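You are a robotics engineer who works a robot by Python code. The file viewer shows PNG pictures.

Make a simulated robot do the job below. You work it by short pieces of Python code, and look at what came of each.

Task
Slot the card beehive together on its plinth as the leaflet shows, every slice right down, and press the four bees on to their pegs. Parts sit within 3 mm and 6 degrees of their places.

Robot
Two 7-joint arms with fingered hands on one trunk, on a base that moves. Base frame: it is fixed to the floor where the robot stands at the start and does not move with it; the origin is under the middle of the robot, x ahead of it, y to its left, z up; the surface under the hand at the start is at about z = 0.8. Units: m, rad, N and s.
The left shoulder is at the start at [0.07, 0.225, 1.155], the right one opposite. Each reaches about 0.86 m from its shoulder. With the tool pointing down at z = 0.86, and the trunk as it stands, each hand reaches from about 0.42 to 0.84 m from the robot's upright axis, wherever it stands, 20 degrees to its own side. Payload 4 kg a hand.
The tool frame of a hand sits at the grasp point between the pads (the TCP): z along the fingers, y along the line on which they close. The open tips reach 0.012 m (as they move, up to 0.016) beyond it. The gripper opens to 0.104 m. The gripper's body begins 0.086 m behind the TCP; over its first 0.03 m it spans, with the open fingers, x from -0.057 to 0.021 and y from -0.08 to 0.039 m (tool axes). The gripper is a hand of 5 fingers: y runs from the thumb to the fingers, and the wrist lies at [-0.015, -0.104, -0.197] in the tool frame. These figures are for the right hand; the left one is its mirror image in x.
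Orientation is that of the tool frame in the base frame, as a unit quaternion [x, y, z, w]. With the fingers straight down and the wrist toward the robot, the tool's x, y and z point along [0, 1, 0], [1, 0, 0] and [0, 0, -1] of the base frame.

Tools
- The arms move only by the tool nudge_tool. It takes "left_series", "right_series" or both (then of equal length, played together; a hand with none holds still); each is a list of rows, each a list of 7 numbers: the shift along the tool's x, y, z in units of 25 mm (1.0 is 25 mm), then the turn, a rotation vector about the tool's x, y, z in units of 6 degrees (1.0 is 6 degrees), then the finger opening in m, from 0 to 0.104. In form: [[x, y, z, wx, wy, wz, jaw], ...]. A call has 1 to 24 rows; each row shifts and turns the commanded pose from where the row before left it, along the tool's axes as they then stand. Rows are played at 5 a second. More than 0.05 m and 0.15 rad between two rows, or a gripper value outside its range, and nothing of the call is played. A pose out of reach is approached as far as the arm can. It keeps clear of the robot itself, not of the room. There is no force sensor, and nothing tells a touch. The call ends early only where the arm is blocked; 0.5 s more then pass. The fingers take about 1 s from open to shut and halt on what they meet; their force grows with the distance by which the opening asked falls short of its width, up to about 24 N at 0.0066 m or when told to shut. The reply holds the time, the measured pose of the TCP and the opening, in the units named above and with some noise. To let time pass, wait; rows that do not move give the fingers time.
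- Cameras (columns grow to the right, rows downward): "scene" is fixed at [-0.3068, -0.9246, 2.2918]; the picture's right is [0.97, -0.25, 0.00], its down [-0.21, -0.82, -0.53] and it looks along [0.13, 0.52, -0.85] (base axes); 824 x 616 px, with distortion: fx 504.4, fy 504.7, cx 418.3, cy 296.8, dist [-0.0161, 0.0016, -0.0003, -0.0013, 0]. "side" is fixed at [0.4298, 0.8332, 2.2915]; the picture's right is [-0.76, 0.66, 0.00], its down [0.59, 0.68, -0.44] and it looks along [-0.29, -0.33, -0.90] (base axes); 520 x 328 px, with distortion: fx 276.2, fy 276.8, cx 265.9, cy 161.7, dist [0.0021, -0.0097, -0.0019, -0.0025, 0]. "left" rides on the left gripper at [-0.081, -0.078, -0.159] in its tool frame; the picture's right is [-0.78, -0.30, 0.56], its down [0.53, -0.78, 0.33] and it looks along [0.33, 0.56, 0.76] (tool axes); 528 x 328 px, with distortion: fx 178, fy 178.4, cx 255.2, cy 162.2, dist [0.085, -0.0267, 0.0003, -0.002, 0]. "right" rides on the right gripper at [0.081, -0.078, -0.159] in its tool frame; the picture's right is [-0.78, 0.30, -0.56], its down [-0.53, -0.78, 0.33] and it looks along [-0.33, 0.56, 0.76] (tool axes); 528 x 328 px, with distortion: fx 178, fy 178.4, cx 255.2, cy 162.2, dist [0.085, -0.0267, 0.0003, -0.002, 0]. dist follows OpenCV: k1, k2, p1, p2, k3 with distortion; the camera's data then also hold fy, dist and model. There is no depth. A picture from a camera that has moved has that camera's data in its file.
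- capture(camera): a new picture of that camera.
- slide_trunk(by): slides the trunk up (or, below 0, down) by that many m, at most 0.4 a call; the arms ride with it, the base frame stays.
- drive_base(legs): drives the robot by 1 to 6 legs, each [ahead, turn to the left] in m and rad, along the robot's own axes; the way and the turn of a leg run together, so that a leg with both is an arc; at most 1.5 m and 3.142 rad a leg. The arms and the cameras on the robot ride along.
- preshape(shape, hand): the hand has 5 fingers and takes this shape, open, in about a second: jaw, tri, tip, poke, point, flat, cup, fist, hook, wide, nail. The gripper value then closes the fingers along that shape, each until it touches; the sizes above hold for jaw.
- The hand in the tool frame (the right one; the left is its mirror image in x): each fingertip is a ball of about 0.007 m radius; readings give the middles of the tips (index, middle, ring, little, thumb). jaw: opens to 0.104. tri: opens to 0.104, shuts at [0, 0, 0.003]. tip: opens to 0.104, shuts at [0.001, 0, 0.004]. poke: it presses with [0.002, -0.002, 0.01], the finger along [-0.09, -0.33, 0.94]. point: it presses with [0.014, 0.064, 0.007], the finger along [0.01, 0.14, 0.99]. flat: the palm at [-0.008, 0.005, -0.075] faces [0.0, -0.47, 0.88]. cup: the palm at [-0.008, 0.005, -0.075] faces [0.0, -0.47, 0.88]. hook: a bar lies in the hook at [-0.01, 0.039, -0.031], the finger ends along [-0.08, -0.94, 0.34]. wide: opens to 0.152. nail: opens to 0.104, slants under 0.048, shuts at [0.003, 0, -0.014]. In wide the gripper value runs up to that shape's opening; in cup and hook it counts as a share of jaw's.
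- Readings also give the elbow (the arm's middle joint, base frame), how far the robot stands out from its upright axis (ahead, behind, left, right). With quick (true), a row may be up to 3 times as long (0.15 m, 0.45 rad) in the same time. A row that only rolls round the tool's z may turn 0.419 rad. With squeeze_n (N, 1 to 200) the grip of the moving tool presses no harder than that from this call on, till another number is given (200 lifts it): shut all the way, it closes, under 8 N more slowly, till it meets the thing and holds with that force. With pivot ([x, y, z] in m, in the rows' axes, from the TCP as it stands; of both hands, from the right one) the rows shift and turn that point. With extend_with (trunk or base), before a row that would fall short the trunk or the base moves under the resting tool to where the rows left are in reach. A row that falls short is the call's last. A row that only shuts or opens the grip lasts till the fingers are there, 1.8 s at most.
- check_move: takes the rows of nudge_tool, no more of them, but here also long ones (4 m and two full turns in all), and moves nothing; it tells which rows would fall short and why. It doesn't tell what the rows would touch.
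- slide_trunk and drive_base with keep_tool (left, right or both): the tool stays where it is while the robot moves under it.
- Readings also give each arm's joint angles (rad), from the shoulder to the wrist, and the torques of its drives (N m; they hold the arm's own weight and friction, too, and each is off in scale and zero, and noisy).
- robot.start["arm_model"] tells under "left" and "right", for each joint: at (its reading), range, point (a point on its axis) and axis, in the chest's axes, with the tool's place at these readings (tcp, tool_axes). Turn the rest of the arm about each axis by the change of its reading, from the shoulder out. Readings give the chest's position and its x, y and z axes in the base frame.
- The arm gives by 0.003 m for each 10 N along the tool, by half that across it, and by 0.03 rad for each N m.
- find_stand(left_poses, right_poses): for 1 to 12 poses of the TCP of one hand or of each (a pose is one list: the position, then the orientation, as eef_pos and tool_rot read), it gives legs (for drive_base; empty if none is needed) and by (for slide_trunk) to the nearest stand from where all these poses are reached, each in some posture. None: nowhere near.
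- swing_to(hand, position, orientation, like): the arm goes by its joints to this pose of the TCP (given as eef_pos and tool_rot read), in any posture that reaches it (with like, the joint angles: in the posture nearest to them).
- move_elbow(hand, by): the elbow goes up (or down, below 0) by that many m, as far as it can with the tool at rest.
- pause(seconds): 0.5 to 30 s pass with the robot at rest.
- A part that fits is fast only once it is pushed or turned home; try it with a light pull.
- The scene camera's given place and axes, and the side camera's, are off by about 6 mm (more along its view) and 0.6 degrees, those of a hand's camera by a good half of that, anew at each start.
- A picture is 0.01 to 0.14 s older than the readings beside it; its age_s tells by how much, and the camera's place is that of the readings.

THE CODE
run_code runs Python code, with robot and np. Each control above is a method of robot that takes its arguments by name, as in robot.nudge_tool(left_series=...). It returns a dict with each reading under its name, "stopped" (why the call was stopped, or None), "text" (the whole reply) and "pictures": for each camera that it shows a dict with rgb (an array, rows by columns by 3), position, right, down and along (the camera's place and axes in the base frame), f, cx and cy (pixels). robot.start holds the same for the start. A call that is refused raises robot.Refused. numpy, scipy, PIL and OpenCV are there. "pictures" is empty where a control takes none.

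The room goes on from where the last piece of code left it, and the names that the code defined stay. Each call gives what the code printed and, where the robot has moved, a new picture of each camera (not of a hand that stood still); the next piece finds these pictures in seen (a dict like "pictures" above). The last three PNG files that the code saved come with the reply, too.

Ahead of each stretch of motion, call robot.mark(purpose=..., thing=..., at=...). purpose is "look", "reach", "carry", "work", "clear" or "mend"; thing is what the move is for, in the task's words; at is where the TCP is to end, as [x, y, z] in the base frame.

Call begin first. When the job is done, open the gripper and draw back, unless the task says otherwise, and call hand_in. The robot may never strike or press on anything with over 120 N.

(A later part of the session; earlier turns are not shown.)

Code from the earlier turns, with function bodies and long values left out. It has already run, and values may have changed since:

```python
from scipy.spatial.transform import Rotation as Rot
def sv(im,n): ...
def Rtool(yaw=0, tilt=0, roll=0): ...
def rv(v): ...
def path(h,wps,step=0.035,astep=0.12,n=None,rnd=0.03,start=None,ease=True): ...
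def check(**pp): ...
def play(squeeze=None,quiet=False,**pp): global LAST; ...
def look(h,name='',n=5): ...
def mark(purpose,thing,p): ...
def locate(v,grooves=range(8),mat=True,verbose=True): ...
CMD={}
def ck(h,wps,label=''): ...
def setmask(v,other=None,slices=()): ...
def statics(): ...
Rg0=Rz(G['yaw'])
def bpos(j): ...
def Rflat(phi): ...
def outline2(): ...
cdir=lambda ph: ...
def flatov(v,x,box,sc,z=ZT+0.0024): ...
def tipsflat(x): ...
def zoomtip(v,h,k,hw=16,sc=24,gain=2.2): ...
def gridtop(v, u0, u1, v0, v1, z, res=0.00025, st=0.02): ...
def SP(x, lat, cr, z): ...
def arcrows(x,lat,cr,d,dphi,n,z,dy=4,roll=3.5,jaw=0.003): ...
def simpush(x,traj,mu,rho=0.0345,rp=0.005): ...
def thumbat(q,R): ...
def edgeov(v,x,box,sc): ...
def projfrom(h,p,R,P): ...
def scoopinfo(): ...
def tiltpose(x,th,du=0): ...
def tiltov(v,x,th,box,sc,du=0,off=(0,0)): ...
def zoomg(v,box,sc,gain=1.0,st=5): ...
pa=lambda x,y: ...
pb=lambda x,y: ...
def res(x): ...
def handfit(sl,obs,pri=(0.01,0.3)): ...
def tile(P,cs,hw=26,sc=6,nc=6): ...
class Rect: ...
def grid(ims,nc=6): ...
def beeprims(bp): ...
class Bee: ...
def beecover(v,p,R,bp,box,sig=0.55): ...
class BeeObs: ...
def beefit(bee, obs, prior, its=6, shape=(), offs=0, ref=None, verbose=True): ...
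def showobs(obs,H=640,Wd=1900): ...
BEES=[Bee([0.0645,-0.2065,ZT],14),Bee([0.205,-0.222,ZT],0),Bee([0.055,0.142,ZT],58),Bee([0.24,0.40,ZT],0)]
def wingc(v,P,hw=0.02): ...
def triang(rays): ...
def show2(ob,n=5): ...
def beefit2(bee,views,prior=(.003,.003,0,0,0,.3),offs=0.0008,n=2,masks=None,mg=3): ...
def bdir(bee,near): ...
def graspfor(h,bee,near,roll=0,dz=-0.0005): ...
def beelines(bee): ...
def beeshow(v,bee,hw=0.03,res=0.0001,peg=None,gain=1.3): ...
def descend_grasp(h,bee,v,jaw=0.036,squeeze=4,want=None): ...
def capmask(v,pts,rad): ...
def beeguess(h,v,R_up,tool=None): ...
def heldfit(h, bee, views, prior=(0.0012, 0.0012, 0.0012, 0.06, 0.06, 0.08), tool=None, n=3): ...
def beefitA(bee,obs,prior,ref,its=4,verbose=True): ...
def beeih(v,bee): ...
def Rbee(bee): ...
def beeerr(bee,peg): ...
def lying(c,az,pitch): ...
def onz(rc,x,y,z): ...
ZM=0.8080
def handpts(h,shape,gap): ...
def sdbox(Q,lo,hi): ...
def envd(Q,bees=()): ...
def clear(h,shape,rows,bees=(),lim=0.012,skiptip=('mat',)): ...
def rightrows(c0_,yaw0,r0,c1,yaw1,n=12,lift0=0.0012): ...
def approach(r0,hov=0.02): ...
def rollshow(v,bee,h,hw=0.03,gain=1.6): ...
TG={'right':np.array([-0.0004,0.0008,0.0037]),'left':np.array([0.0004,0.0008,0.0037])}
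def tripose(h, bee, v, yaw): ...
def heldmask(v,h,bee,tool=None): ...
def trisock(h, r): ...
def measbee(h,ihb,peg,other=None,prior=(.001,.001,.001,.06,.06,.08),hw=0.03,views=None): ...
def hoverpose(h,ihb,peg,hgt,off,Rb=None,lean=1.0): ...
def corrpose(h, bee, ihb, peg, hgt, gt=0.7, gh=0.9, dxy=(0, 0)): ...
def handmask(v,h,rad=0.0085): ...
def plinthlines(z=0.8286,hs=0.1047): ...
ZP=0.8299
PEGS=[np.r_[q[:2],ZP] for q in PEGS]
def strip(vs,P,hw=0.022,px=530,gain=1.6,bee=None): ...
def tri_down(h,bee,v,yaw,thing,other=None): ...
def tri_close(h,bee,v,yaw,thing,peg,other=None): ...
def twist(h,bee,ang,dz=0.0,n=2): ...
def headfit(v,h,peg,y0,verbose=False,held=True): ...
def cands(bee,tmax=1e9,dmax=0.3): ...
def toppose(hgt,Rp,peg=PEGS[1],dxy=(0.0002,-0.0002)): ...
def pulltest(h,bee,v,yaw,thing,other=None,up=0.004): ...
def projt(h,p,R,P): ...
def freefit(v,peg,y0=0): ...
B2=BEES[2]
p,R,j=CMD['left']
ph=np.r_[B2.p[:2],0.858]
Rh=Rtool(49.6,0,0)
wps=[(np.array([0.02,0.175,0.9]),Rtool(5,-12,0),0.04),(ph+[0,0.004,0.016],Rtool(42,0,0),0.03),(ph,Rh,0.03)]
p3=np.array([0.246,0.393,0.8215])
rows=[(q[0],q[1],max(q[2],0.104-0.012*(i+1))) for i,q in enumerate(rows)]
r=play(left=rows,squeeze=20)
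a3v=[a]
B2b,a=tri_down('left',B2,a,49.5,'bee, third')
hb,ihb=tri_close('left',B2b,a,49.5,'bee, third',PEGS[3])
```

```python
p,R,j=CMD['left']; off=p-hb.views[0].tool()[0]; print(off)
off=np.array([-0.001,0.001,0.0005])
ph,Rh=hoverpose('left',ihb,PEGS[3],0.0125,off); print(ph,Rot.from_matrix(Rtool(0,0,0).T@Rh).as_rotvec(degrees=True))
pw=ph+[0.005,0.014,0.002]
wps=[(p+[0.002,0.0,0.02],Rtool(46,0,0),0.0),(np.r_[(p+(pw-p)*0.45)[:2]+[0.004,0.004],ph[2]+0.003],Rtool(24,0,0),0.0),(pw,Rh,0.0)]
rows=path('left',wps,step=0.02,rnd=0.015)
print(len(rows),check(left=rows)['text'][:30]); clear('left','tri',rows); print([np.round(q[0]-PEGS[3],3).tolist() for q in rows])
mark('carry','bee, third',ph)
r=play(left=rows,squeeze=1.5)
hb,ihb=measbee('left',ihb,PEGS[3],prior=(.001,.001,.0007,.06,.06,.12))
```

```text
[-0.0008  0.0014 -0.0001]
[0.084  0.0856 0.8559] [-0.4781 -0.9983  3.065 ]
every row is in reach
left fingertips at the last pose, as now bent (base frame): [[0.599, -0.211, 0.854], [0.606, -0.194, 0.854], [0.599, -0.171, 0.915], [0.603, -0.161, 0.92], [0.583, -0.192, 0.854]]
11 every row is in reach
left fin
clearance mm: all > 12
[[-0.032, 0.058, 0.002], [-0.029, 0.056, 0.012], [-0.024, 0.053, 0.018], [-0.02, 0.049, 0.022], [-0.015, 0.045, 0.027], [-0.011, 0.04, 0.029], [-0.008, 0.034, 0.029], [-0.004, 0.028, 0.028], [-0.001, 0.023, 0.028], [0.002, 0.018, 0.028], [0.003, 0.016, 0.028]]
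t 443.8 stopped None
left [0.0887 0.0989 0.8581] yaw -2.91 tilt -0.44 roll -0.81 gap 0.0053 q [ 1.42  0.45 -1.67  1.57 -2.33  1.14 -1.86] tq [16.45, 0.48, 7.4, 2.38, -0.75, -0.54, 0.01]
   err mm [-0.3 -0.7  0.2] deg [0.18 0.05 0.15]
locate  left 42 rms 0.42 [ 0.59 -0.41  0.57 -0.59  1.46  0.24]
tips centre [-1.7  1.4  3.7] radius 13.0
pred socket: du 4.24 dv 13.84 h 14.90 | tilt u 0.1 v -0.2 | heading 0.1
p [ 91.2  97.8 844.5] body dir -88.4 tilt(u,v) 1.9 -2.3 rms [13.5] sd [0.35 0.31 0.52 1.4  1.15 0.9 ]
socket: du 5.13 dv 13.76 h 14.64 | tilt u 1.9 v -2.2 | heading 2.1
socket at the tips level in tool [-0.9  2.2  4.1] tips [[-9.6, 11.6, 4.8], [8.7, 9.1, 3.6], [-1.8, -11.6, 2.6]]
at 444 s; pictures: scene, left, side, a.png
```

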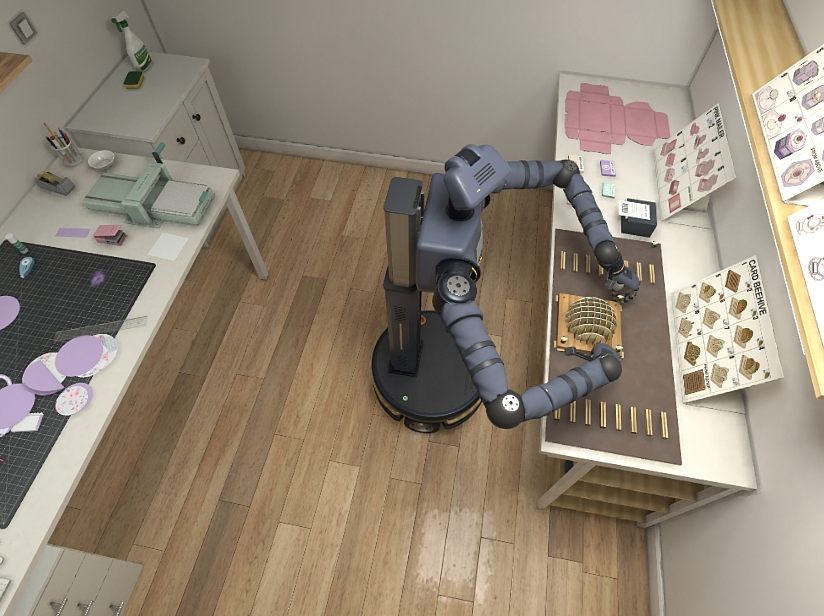

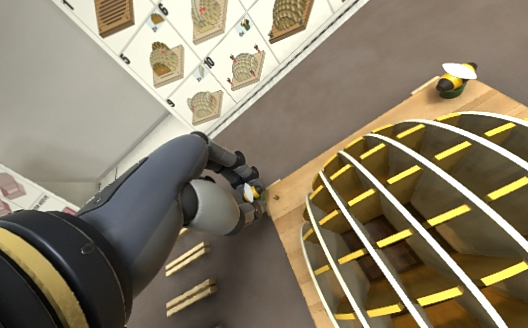

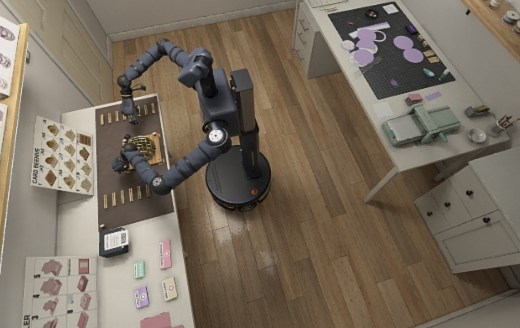

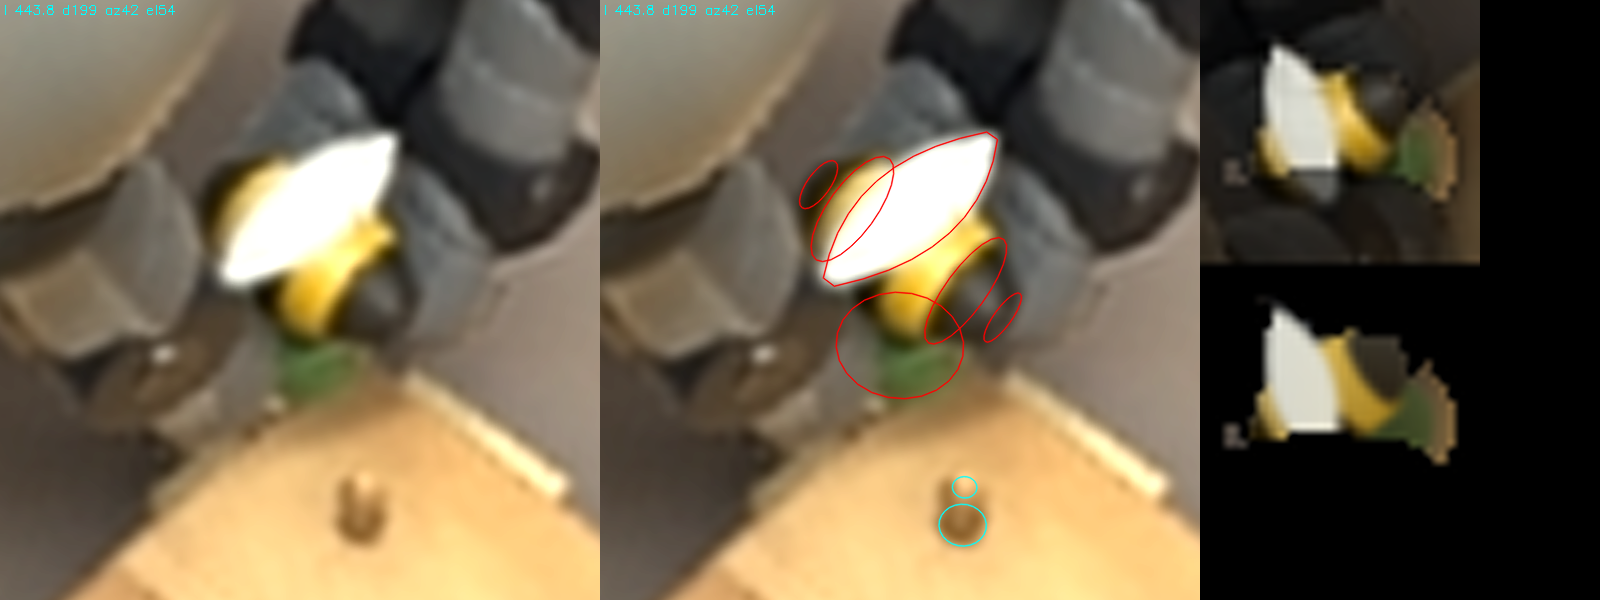

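```python
def tohover(h,hb,ihb,peg,thing,other=None,gh=1.0):
    p,R,j=CMD[h]; p1,R1=corrpose(h,hb,ihb,peg,0.0105,gt=0.7,gh=gh); Q=Rot.from_matrix(R1@R.T).as_rotvec()
    rows=[(p+(p1-p)*[f_,f_,g_],rv(Q*f_)@R,0.0) for f_,g_ in ((0.45,0.1),(0.85,0.5),(1,1))]
    mark('carry',thing,p1); play(**{h:rows},squeeze=1.5)
    return measbee(h,ihb,peg,other=other,prior=(.001,.001,.0006,.05,.05,.1))
hb,ihb=tohover('left',hb,ihb,PEGS[3],'bee, third')
```

```text
t 444.9 stopped None
left [0.0832 0.0861 0.8532] yaw -5.04 tilt -1.79 roll -2.38 gap 0.006 q [ 1.4   0.45 -1.67  1.6  -2.37  1.1  -1.84] tq [17.27, 0.46, 6.43, 2.68, -0.69, -0.62, -0.18]
   err mm [-0.3 -0.3 -0.5] deg [0.13 0.13 0.1 ]
locate  left 34 rms 0.39 [-0.01 -0.36  0.21 -0.23  1.33 -0.12]
tips centre [-1.7  1.3  3.6] radius 13.0
pred socket: du -0.39 dv -0.26 h 10.35 | tilt u 0.7 v -0.7 | heading -0.1
p [ 85.4  84.3 840.3] body dir 88.6 tilt(u,v) 1.3 -1.8 rms [13.5] sd [0.32 0.25 0.46 1.26 1.2  0.92]
socket: du -0.56 dv 0.22 h 10.45 | tilt u 1.3 v -1.8 | heading -0.9
socket at the tips level in tool [-0.6  2.1  4. ] tips [[-9.6, 11.6, 4.8], [8.7, 9.1, 3.6], [0.5, -11.5, 2.5]]
at 445 s; pictures: scene, left, side, a.png
```

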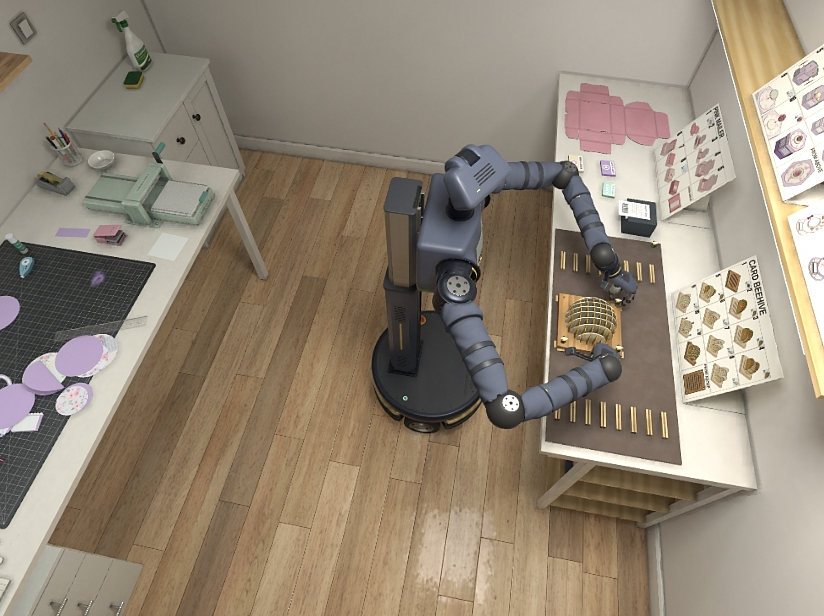

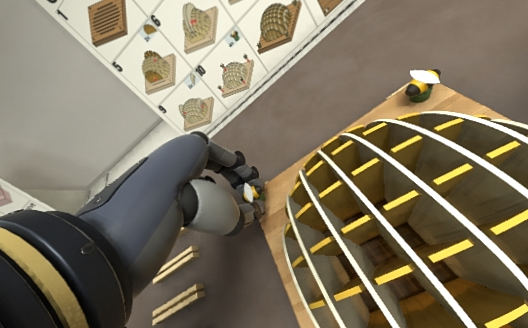

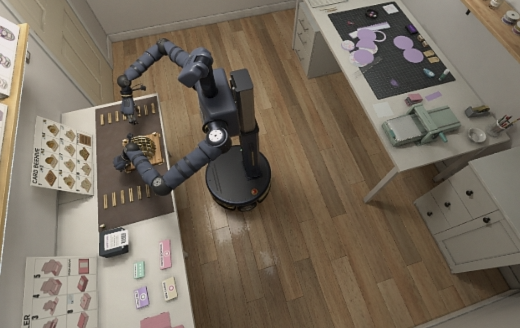

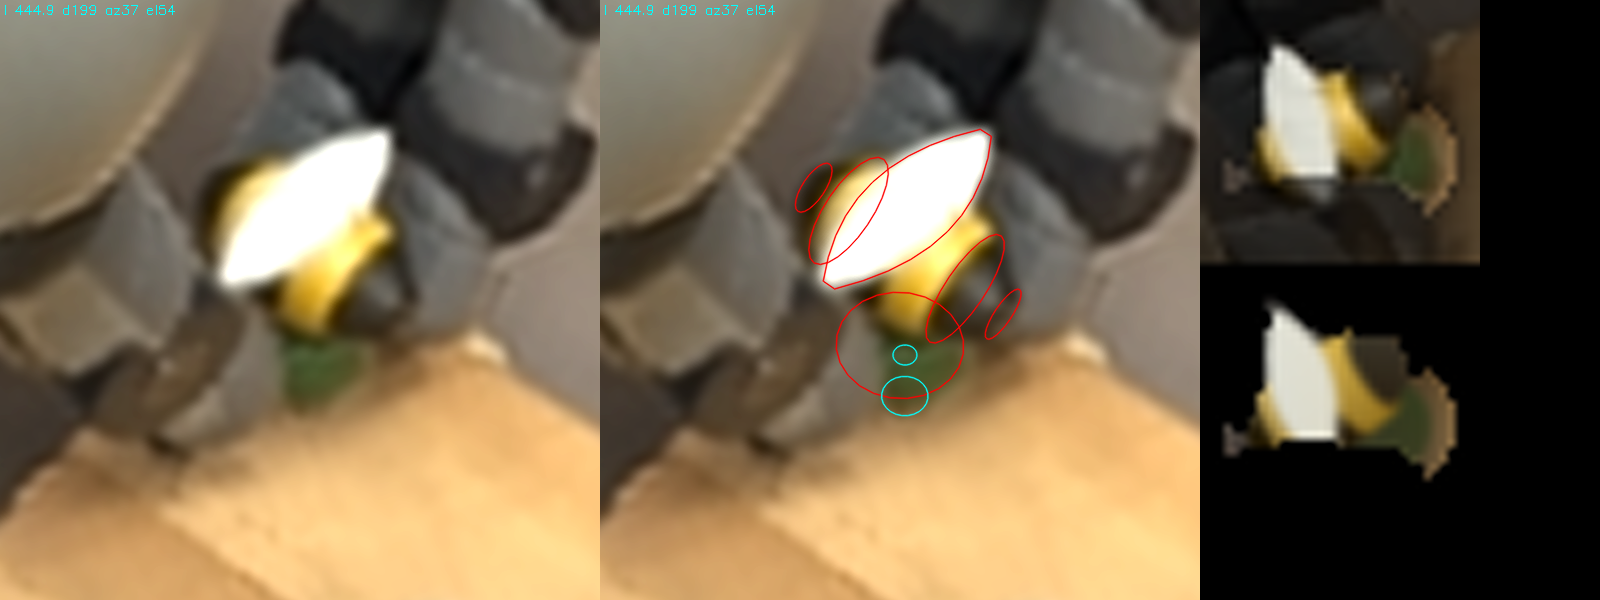

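```python
def hdg(b): y=b.R[:,1]@Rg0; return np.degrees(np.arctan(-y[0]/y[1]))
def slideon(h,hb,ihb,peg,thing,other=None,dxy=(0,0)):
    p1,R1=corrpose(h,hb,ihb,peg,0.0095,gt=0.5,gh=0.5,dxy=dxy)
    rows=[(p1+[0,0,-d],R1,0.0) for d in (0,0.002,0.0045,0.007,0.009)]
    mark('carry',thing,rows[-1][0]); play(**{h:rows},squeeze=1.5)
    hb,ihb=measbee(h,ihb,peg,other=other,prior=(.001,.001,.0012,.04,.04,.15)); bb=headfit(hb.views[0],h,peg,0); return hb,ihb,bb
def presshome(h,ihb,peg,thing,other=None,d=0.007):
    p1,R1,j=CMD[h]; mark('work',thing,p1+[0,0,-d])
    play(**{h:[(p1+[0,0,-d*f_],R1,0.0) for f_ in (0.2,0.5,0.8,1)]},squeeze=6)
    hb,ihb=measbee(h,ihb,peg,other=other,prior=(.001,.001,.0012,.04,.04,.15)); bb=headfit(hb.views[0],h,peg,0); return hb,ihb,bb
hb,ihb,bb=slideon('left',hb,ihb,PEGS[3],'bee, third')
if abs(hdg(hb)+hdg(bb))/2<2.5 and hb.p[2]-ZP<0.0025:
    hb,ihb,bb=presshome('left',ihb,PEGS[3],'bee, third'); vpress=hb.views[0]
```

```text
t 446.2 stopped None
left [0.0842 0.0854 0.8429] yaw -4.53 tilt -2.59 roll -3.27 gap 0.006 q [ 1.38  0.46 -1.68  1.6  -2.41  1.08 -1.82] tq [16.52, 0.34, 7.01, 2.65, -0.7, -0.5, -0.05]
   err mm [ 0.3 -0.9 -0.8] deg [0.07 0.06 0.14]
locate  left 30 rms 0.44 [ 0.53  0.36 -0.02  0.61  1.31 -0.41]
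tips centre [-1.7  1.3  3.6] radius 13.0
pred socket: du 0.07 dv 0.39 h 0.38 | tilt u 0.7 v -0.9 | heading -0.4
p [ 86.3  84.3 830.5] body dir 88.9 tilt(u,v) 0.9 -0.7 rms [12.9] sd [0.39 0.28 0.6  1.01 1.02 0.8 ]
socket: du 0.28 dv 0.26 h 0.63 | tilt u 0.9 v -0.7 | heading -0.6
socket at the tips level in tool [-0.7  2.4  3.8] tips [[-9.6, 11.6, 4.8], [8.7, 9.1, 3.6], [0.5, -11.5, 2.5]]
t 446.2 du 0.94 dv 0.22 heading -1.0 rms 12.9
t 447.5 stopped None
left [0.0814 0.0844 0.841 ] yaw -4.69 tilt -2.53 roll -3.37 gap 0.0059 q [ 1.38  0.46 -1.68  1.59 -2.41  1.07 -1.81] tq [12.5, 1.17, 3.31, 1.61, -0.15, -0.3, -0.28]
   err mm [-2.5 -1.9  4.3] deg [-0.01  0.12 -0.03]
locate  left 27 rms 0.36 [ 0.96  0.04  0.92 -0.28  0.53  0.1 ]
tips centre [-1.2  2.3  3.3] radius 12.0
pred socket: du -0.30 dv 0.07 h -0.43 | tilt u 0.8 v -0.5 | heading -0.7
p [ 86.5  84.4 829.7] body dir 87.2 tilt(u,v) 0.5 -1.0 rms [14.6] sd [0.39 0.26 0.54 1.14 1.25 0.91]
socket: du 0.50 dv 0.40 h -0.18 | tilt u 0.5 v -1.0 | heading -2.3
socket at the tips level in tool [-0.4  3.1  3.5] tips [[-9.7, 10.8, 4.4], [9.4, 7.9, 2.6], [-0.4, -9.6, 2.9]]
t 447.5 du 0.55 dv -0.08 heading -2.8 rms 14.6
at 447 s; pictures: scene, left, side, a.png
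```

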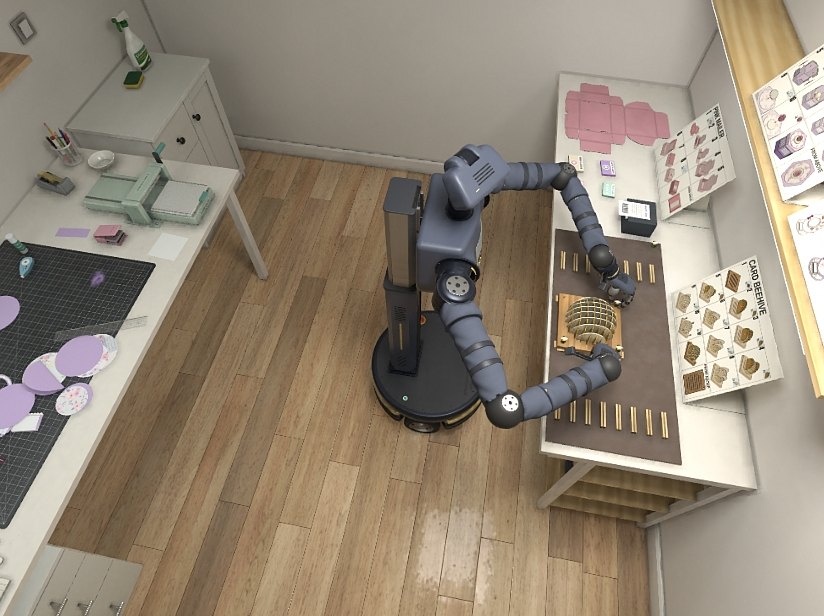

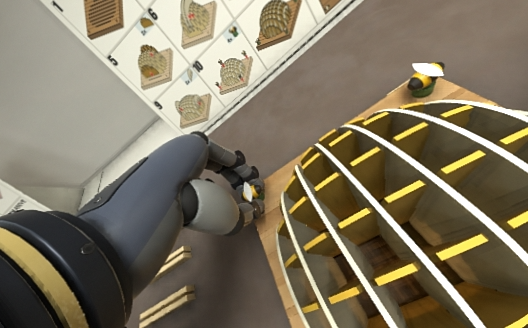

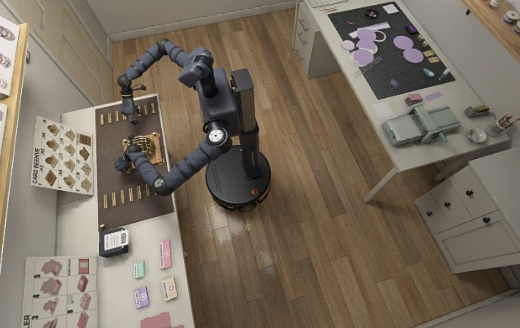

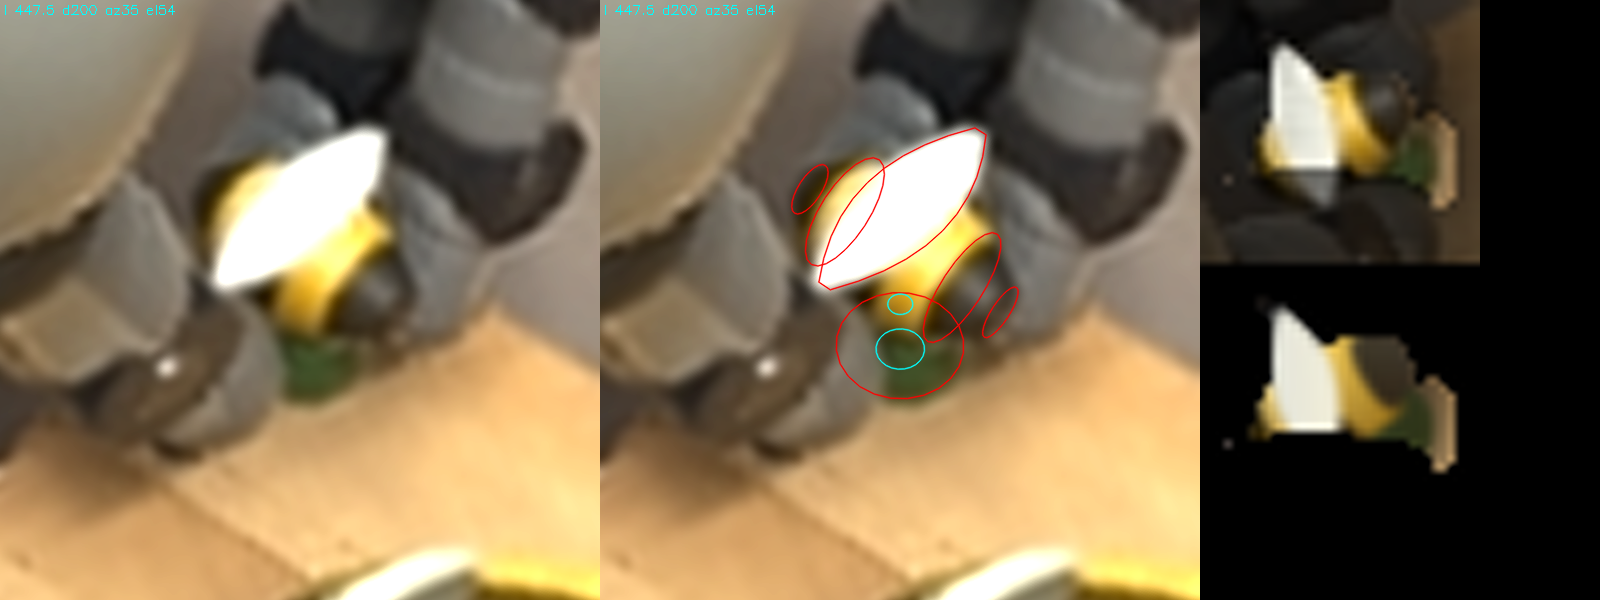

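```python
def easepull(h,peg,thing,un=0.0055,up=0.004,other=None):
    p,R,j=CMD[h]; V=[]; mark('work',thing,p+[0,0,un+up])
    for rows in ([(p+[0,0,un*0.55],R,0.0),(p+[0,0,un],R,0.0),(p+[0,0,un],R,0.0)],[(p+[0,0,un+up/2],R,0.0),(p+[0,0,un+up],R,0.0)]):
        play(**{h:rows},squeeze=1.2)
        a=look(h); setmask(a,slices=statics()); locate(a); V.append([a])
        if other: b=look(other); setmask(b,slices=statics()); locate(b); V[-1].append(b)
        print((np.array(a.r[h+'_fingertips'])[[0,1,4]]*1e3).round(1).tolist(),a.tool()[0]); bb=headfit(a,h,peg,0)
    bee=Bee(peg.copy(),hdg(bb)-0.44)
    sv(np.vstack([strip([V[0][i],V[1][i]],bee.p+[0,0,0.01],bee=bee,px=700,gain=1.2) for i in range(len(V[0]))]),'a.png'); return V
V=easepull('left',PEGS[3],'bee, third')
```

```text
t 448.6 stopped None
left [0.0852 0.0863 0.8429] yaw -4.59 tilt -2.49 roll -3.21 gap 0.0047 q [ 1.38  0.46 -1.68  1.6  -2.41  1.08 -1.81] tq [15.92, 0.11, 5.37, 1.69, -0.44, -0.39, -0.2]
   err mm [ 1.3 -0.   0.7] deg [0.14 0.15 0.08]
locate  left 30 rms 0.33 [-0.02  0.06  0.13  0.17  1.22 -0.48]
[[-8.3, 11.8, 5.2], [8.0, 8.4, 3.9], [0.4, -10.7, 3.2]] [0.0842 0.0854 0.8427]
t 448.6 du 1.14 dv -0.04 heading -1.6 rms 12.4
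t 449.3 stopped None
left [0.0845 0.0857 0.8461] yaw -4.60 tilt -2.33 roll -3.25 gap 0.0063 q [ 1.38  0.46 -1.67  1.6  -2.4   1.08 -1.82] tq [16.75, 1.02, 7.08, 2.8, -0.71, -0.46, -0.17]
   err mm [ 0.6 -0.7 -0.1] deg [0.12 0.31 0.07]
locate  left 31 rms 0.38 [ 0.31  0.76  0.27  0.25  1.03 -0.13]
[[-9.7, 11.8, 3.9], [8.2, 8.0, 4.4], [-0.1, -12.1, 2.8]] [0.0839 0.0853 0.8458]
t 449.3 du 2.52 dv 0.75 heading -2.9 rms 12.6
at 449 s; pictures: scene, left, side, a.png
```

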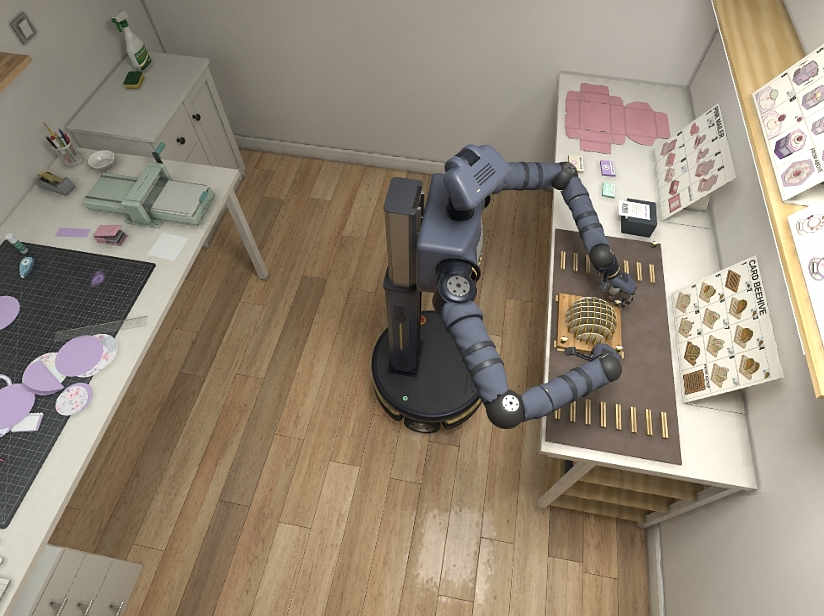

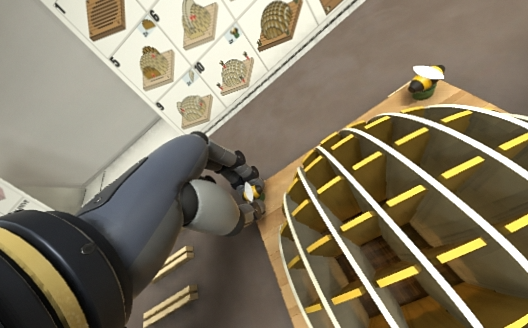

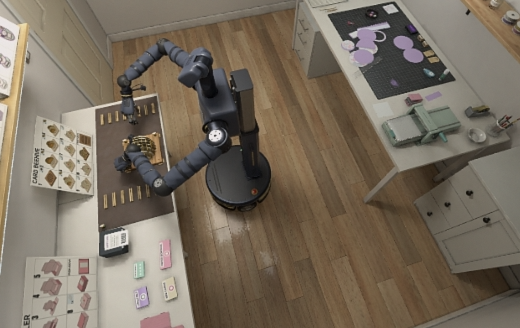

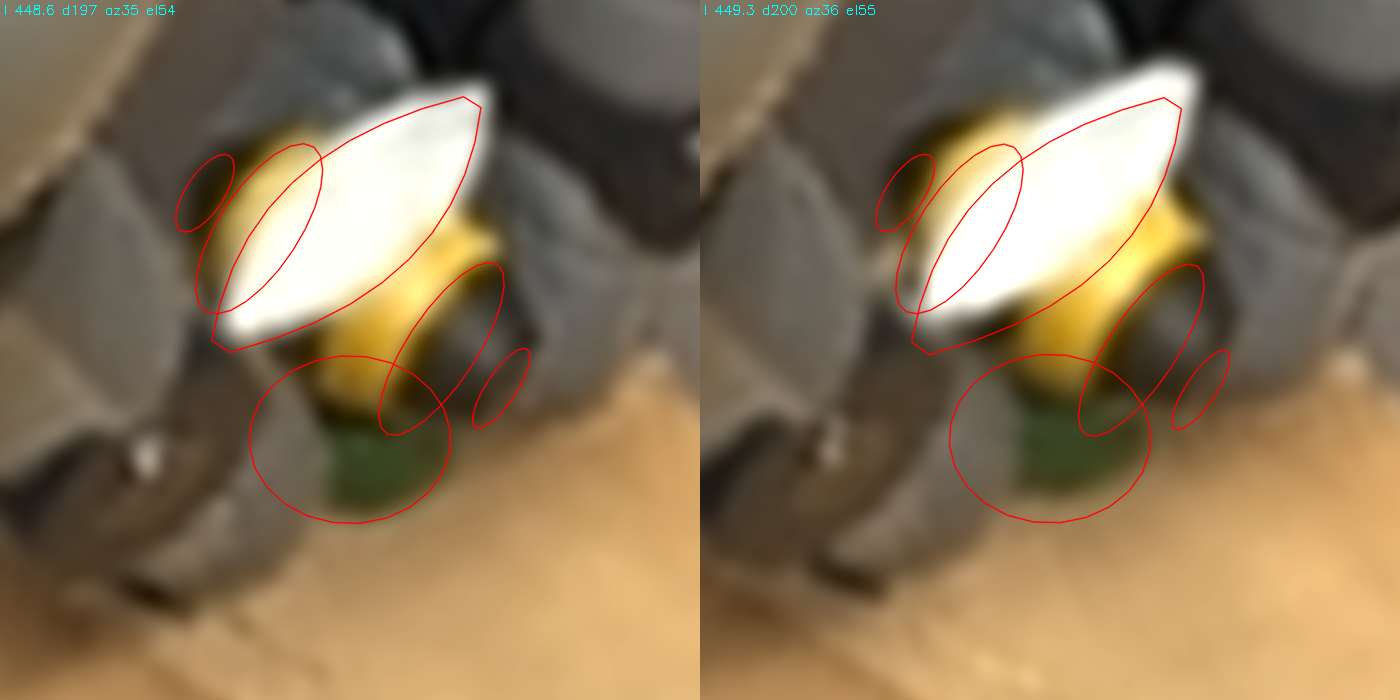

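```python
p,R,j=CMD['left']
rows=[(p+[0,0,0.005],R,0.0),(p+[0,0,0.011],R,0.0),(p+[0,0,0.0155],R,0.0)]
mark('mend','bee, third',rows[-1][0])
r=play(left=rows,squeeze=1.5)
hb,ihb=measbee('left',(ihb[0]+[0,-0.0005,0.0003],ihb[1]),PEGS[3],prior=(.001,.001,.0006,.05,.05,.15))
```

```text
t 450.2 stopped None
left [0.0829 0.0862 0.8616] yaw -4.59 tilt -2.49 roll -3.21 gap 0.0063 q [ 1.41  0.47 -1.66  1.62 -2.38  1.1  -1.83] tq [16.64, -0.24, 7.01, 2.14, -0.71, -0.44, -0.14]
   err mm [-1.  -0.2 -0.1] deg [0.14 0.15 0.08]
locate  left 35 rms 0.48 [1.25 0.39 0.62 0.25 1.05 0.1 ]
tips centre [-2.7  0.7  3.7] radius 13.1
pred socket: du 0.83 dv 1.64 h 18.85 | tilt u 0.6 v -1.2 | heading -2.2
p [ 87.2  85.4 848.4] body dir 86.5 tilt(u,v) -0.1 -2.0 rms [13.4] sd [0.32 0.27 0.47 1.26 1.29 1.04]
socket: du 1.18 dv 1.33 h 18.51 | tilt u -0.1 v -2.0 | heading -3.0
socket at the tips level in tool [-0.8  2.9  4.2] tips [[-9.7, 11.8, 3.9], [8.2, 8.0, 4.4], [-0.1, -12.1, 2.8]]
at 450 s; pictures: scene, left, side, a.png
```

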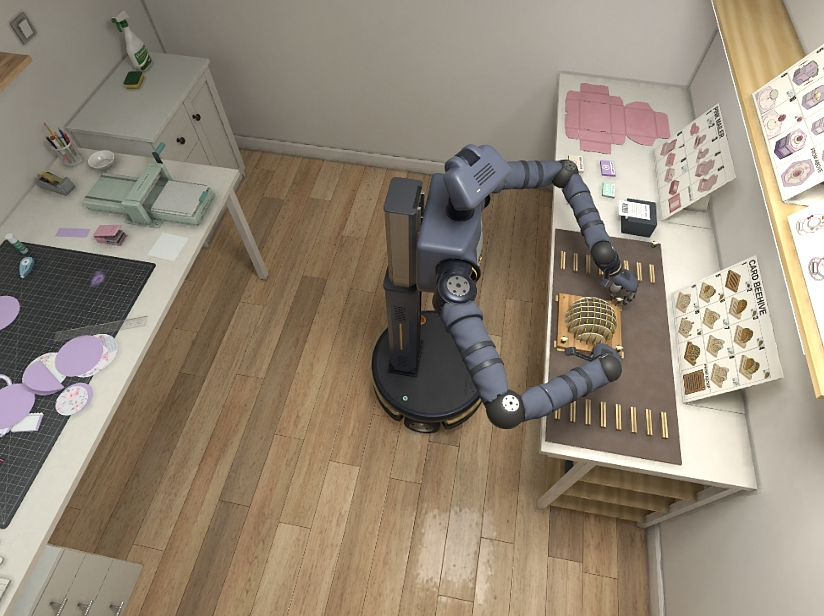

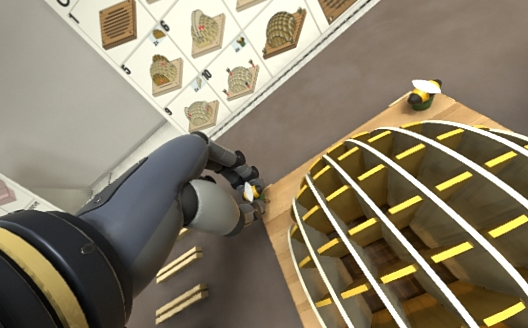

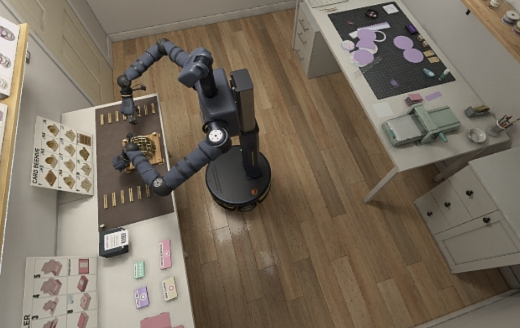

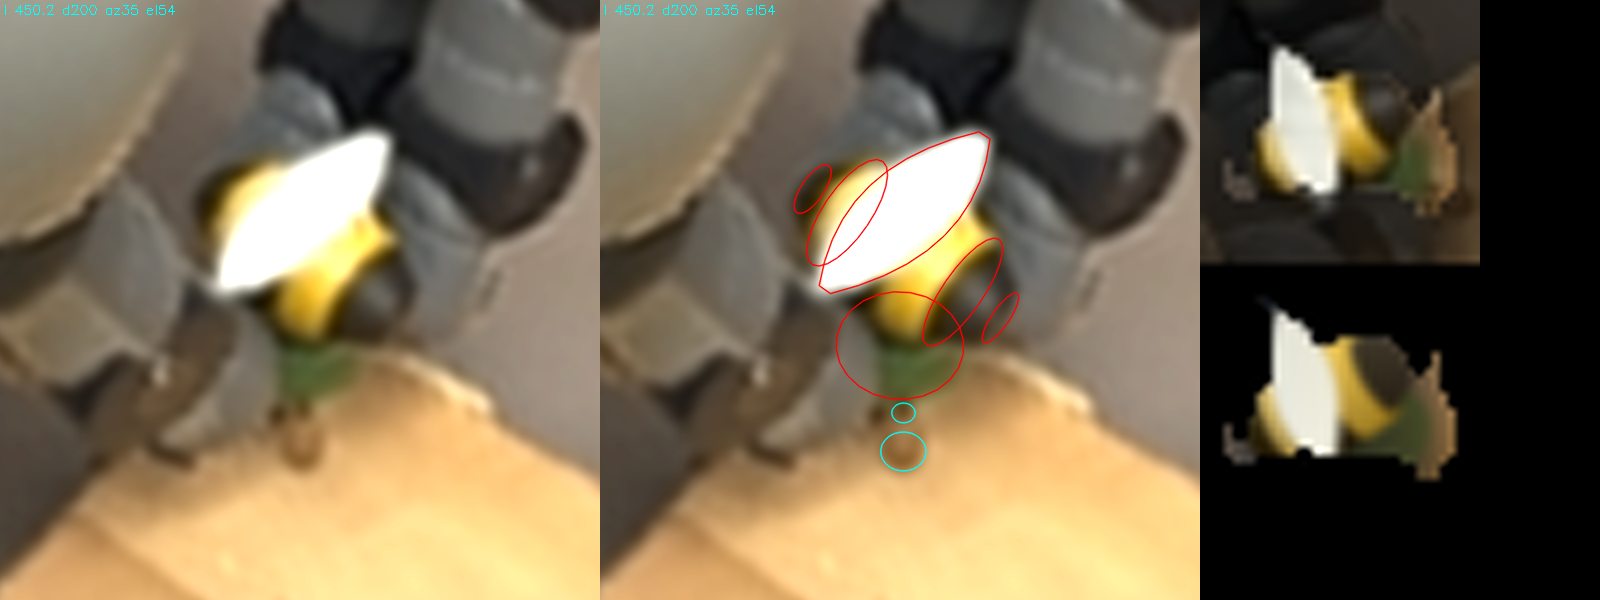

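```python
def setdown(h,hb,ihb,peg,thing,purpose,dxy=(0,0),first=0.0115,other=None):
    p1,R1=corrpose(h,hb,ihb,peg,first,gt=0.3,gh=1.0,dxy=dxy)
    rows=([(p1+[0,0,0.003],R1,0.0)] if CMD[h][0][2]-p1[2]>0.005 else [])+[(p1-[0,0,(first-0.0001)*f_],R1,0.0) for f_ in (0,0.26,0.52,0.78,1)]
    mark(purpose,thing,rows[-1][0]); play(**{h:rows},squeeze=1.5)
    hb,ihb=measbee(h,ihb,peg,other=other,prior=(.001,.001,.001,.04,.04,.15)); bb=headfit(hb.views[0],h,peg,0); return hb,ihb,bb
def letgo(h,hb,peg,thing,jaw=0.024):
    p,R,j=CMD[h]; off=p-hb.views[0].tool()[0]; Rp=Rtool(-0.4,0,0); pp=peg+[0,0,0.036]-Rp@np.array([0,-0.0005,0.0035])+off
    Q=Rot.from_matrix(Rp@R.T).as_rotvec()
    rows=[(p,R,0.014),(p+[0,0,0.002],R,jaw),(p+[0,0,0.011],rv(Q*0.3)@R,jaw),(np.r_[pp[:2],p[2]+0.02],rv(Q*0.7)@R,jaw),(pp,Rp,jaw)]
    clear(h,'tri',rows); mark('clear',thing,pp); play(**{h:rows},squeeze=1.5)
    a=look(h); setmask(a,slices=statics()); locate(a); bb=headfit(a,h,peg,0,held=False)
    sv(beeshow(a,Bee(peg.copy(),-0.44),hw=0.025,res=0.0000625,peg=peg,gain=1.2),'b.png'); return a,bb
hb,ihb,bb=setdown('left',hb,ihb,PEGS[3],'bee, third','mend',dxy=(0.0005,0.0005))
if abs(hdg(hb)+hdg(bb))/2<2.5 and hb.p[2]-ZP<0.002:
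    a,bb=letgo('left',hb,PEGS[3],'bee, third'); aloose=a
```

```text
t 451.7 stopped None
left [0.0833 0.0848 0.8444] yaw -1.42 tilt -2.64 roll -3.98 gap 0.0064 q [ 1.37  0.45 -1.67  1.6  -2.43  1.11 -1.75] tq [16.22, -0.34, 6.82, 2.68, -0.71, -0.75, -0.01]
   err mm [ 0.1 -0.7  1.1] deg [-0.02  0.04  0.16]
locate  left 32 rms 0.35 [ 0.47  0.55  0.08  0.41  1.09 -0.14]
tips centre [-2.7  0.7  3.7] radius 13.1
pred socket: du 0.27 dv -0.14 h 0.54 | tilt u -0.0 v -1.2 | heading 0.1
p [ 86.8  84.5 830.1] body dir 89.1 tilt(u,v) -0.7 -3.3 rms [12.8] sd [0.34 0.24 0.49 0.94 1.19 0.92]
socket: du 0.76 dv 0.50 h 0.17 | tilt u -0.7 v -3.3 | heading -0.5
socket at the tips level in tool [-0.4  3.2  4.6] tips [[-9.7, 11.8, 3.9], [8.2, 8.0, 4.4], [-0.1, -12.1, 2.8]]
t 451.7 du 0.49 dv -0.75 heading 0.3 rms 13.9
clearance mm: {('plinth', 'tip'): (3.8, 0)}
t 453.7 stopped None
left [0.0854 0.0814 0.8695] yaw 0.01 tilt 0.22 roll -0.13 gap 0.0245 q [ 1.44  0.4  -1.66  1.56 -2.32  1.22 -1.82] tq [17.07, 0.69, 6.94, 1.78, -0.77, -0.33, -0.1]
   err mm [-1.  -3.3  0.5] deg [-0.13  0.22  0.41]
locate  left 45 rms 0.37 [ 0.8   0.57  0.36  0.35  1.12 -0.15]
t 453.7 du 0.94 dv 0.32 heading -20.7 rms 12.9
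at 454 s; pictures: scene, left, side, a.png, b.png
```

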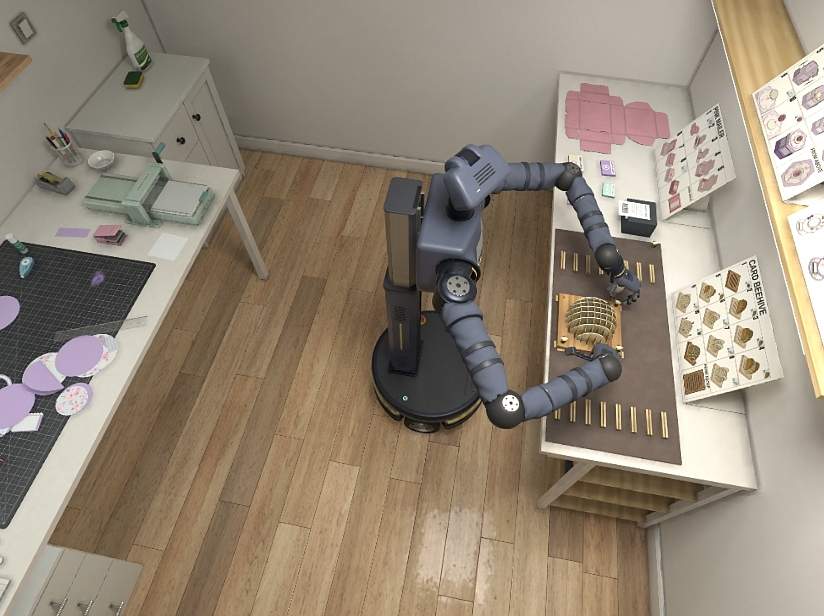

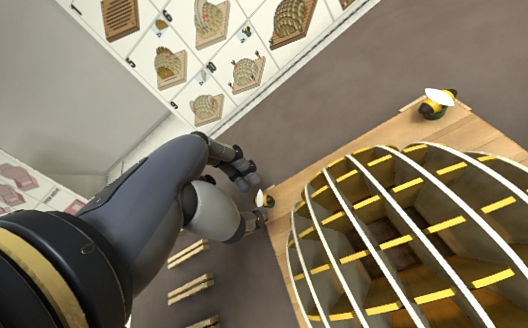

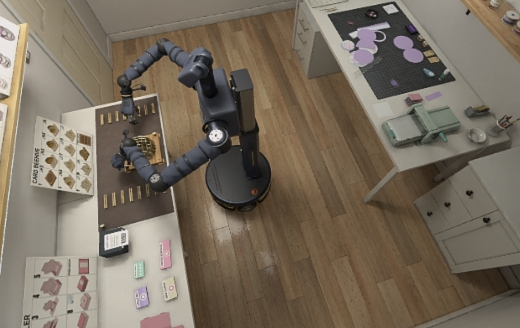

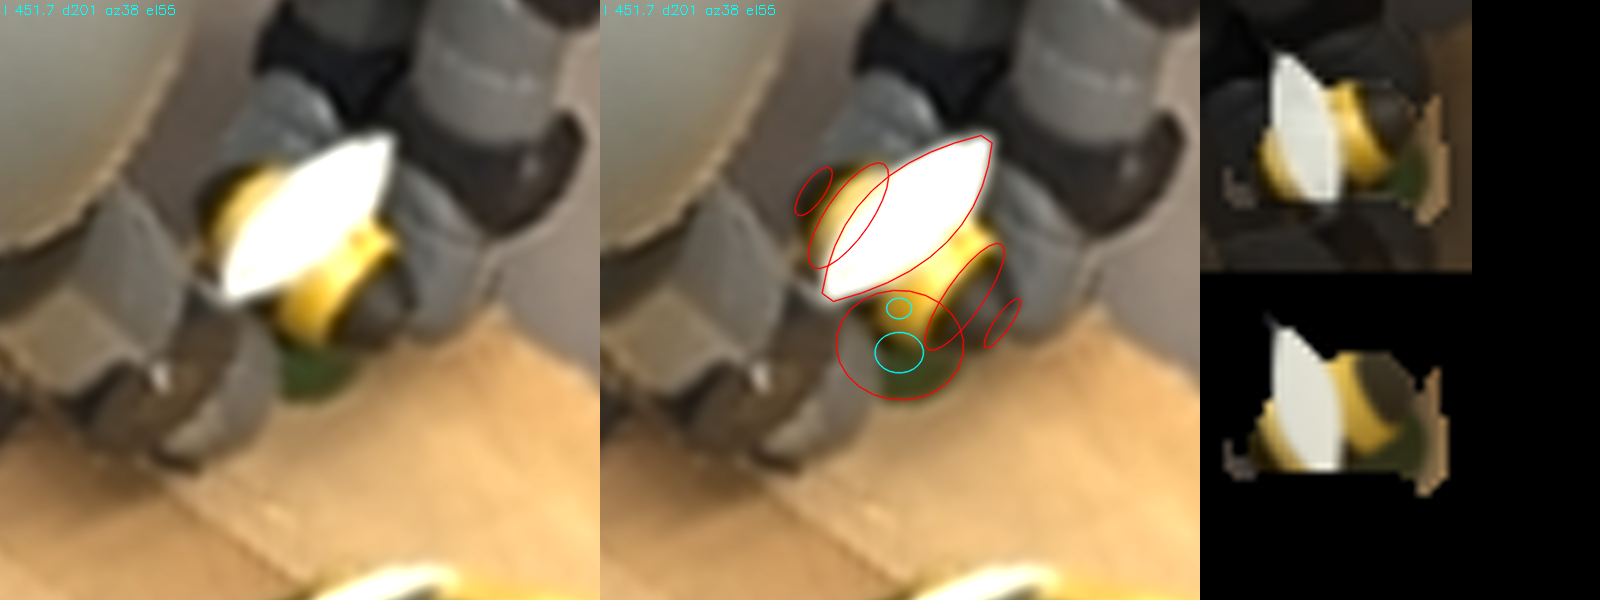

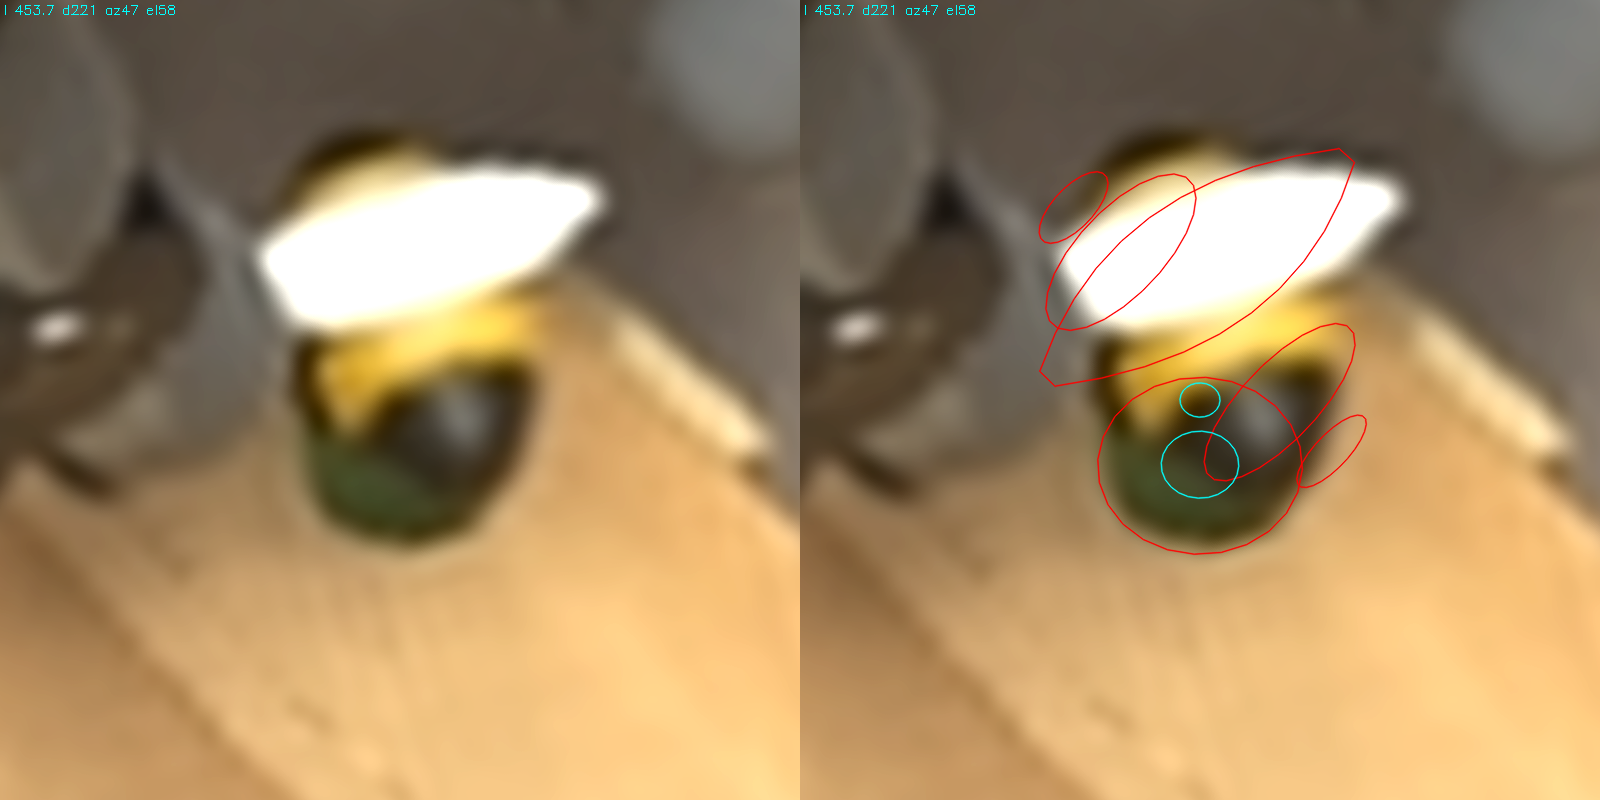

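```python
h='left'; p,R,j=CMD[h]
bq=Bee(PEGS[3]+[0.0003,0.0002,0],-21.1); HG=0.0100
pg,Rg=tripose(h,bq,aloose,-19.0); Q=Rot.from_matrix(Rg@R.T).as_rotvec()
rows=[(p+(pg-p)*f_,rv(Q*g_)@R,j_) for f_,g_,j_ in ((0.2,0.35,0.026),(0.48,0.7,0.026),(0.78,1,0.025),(0.95,1,0.022),(1,1,0.018))]+[(pg,Rg,0.0)]
clear(h,'tri',rows); mark('mend','bee, third',pg)
r=play(left=rows,squeeze=1.5)
a=look(h); setmask(a,slices=statics()); locate(a); bb=headfit(a,h,PEGS[3],-20)
hb,ihb=measbee(h,beeih(a,Bee(PEGS[3].copy(),hdg(bb)-0.44)),PEGS[3],views=[a],prior=(.001,.001,.0005,.03,.03,.15))
```

```text
clearance mm: {('plinth', 'tip'): (3.9, 4)}
t 456.4 stopped None
left [0.0859 0.0854 0.8432] yaw -18.72 tilt 0.20 roll -0.16 gap 0.0054 q [ 1.41  0.47 -1.69  1.54 -2.24  0.95 -2.16] tq [16.36, 0.27, 6.78, 2.04, -0.75, -0.74, -0.05]
   err mm [-0.6 -0.5 -0.3] deg [-0.09  0.24  0.29]
locate  left 26 rms 0.38 [ 0.85  0.38  0.55  0.15  0.28 -0.05]
t 456.4 du 1.06 dv 0.01 heading -21.6 rms 12.7
tips centre [-2.   0.1  3.5] radius 13.4
pred socket: du 0.00 dv 0.00 h 0.00 | tilt u -0.0 v -0.0 | heading -21.6
p [ 86.7  84.1 830.3] body dir 68.3 tilt(u,v) 0.2 -0.5 rms [12.7] sd [0.31 0.17 0.42 0.94 0.91 0.89]
socket: du 0.69 dv 0.06 h 0.44 | tilt u 0.2 v -0.5 | heading -21.3
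socket at the tips level in tool [-1.6  1.3  3.3] tips [[-9.7, 11.1, 4.3], [9.4, 7.1, 3.0], [0.3, -13.1, 3.1]]
at 456 s; pictures: scene, left, side, a.png
```

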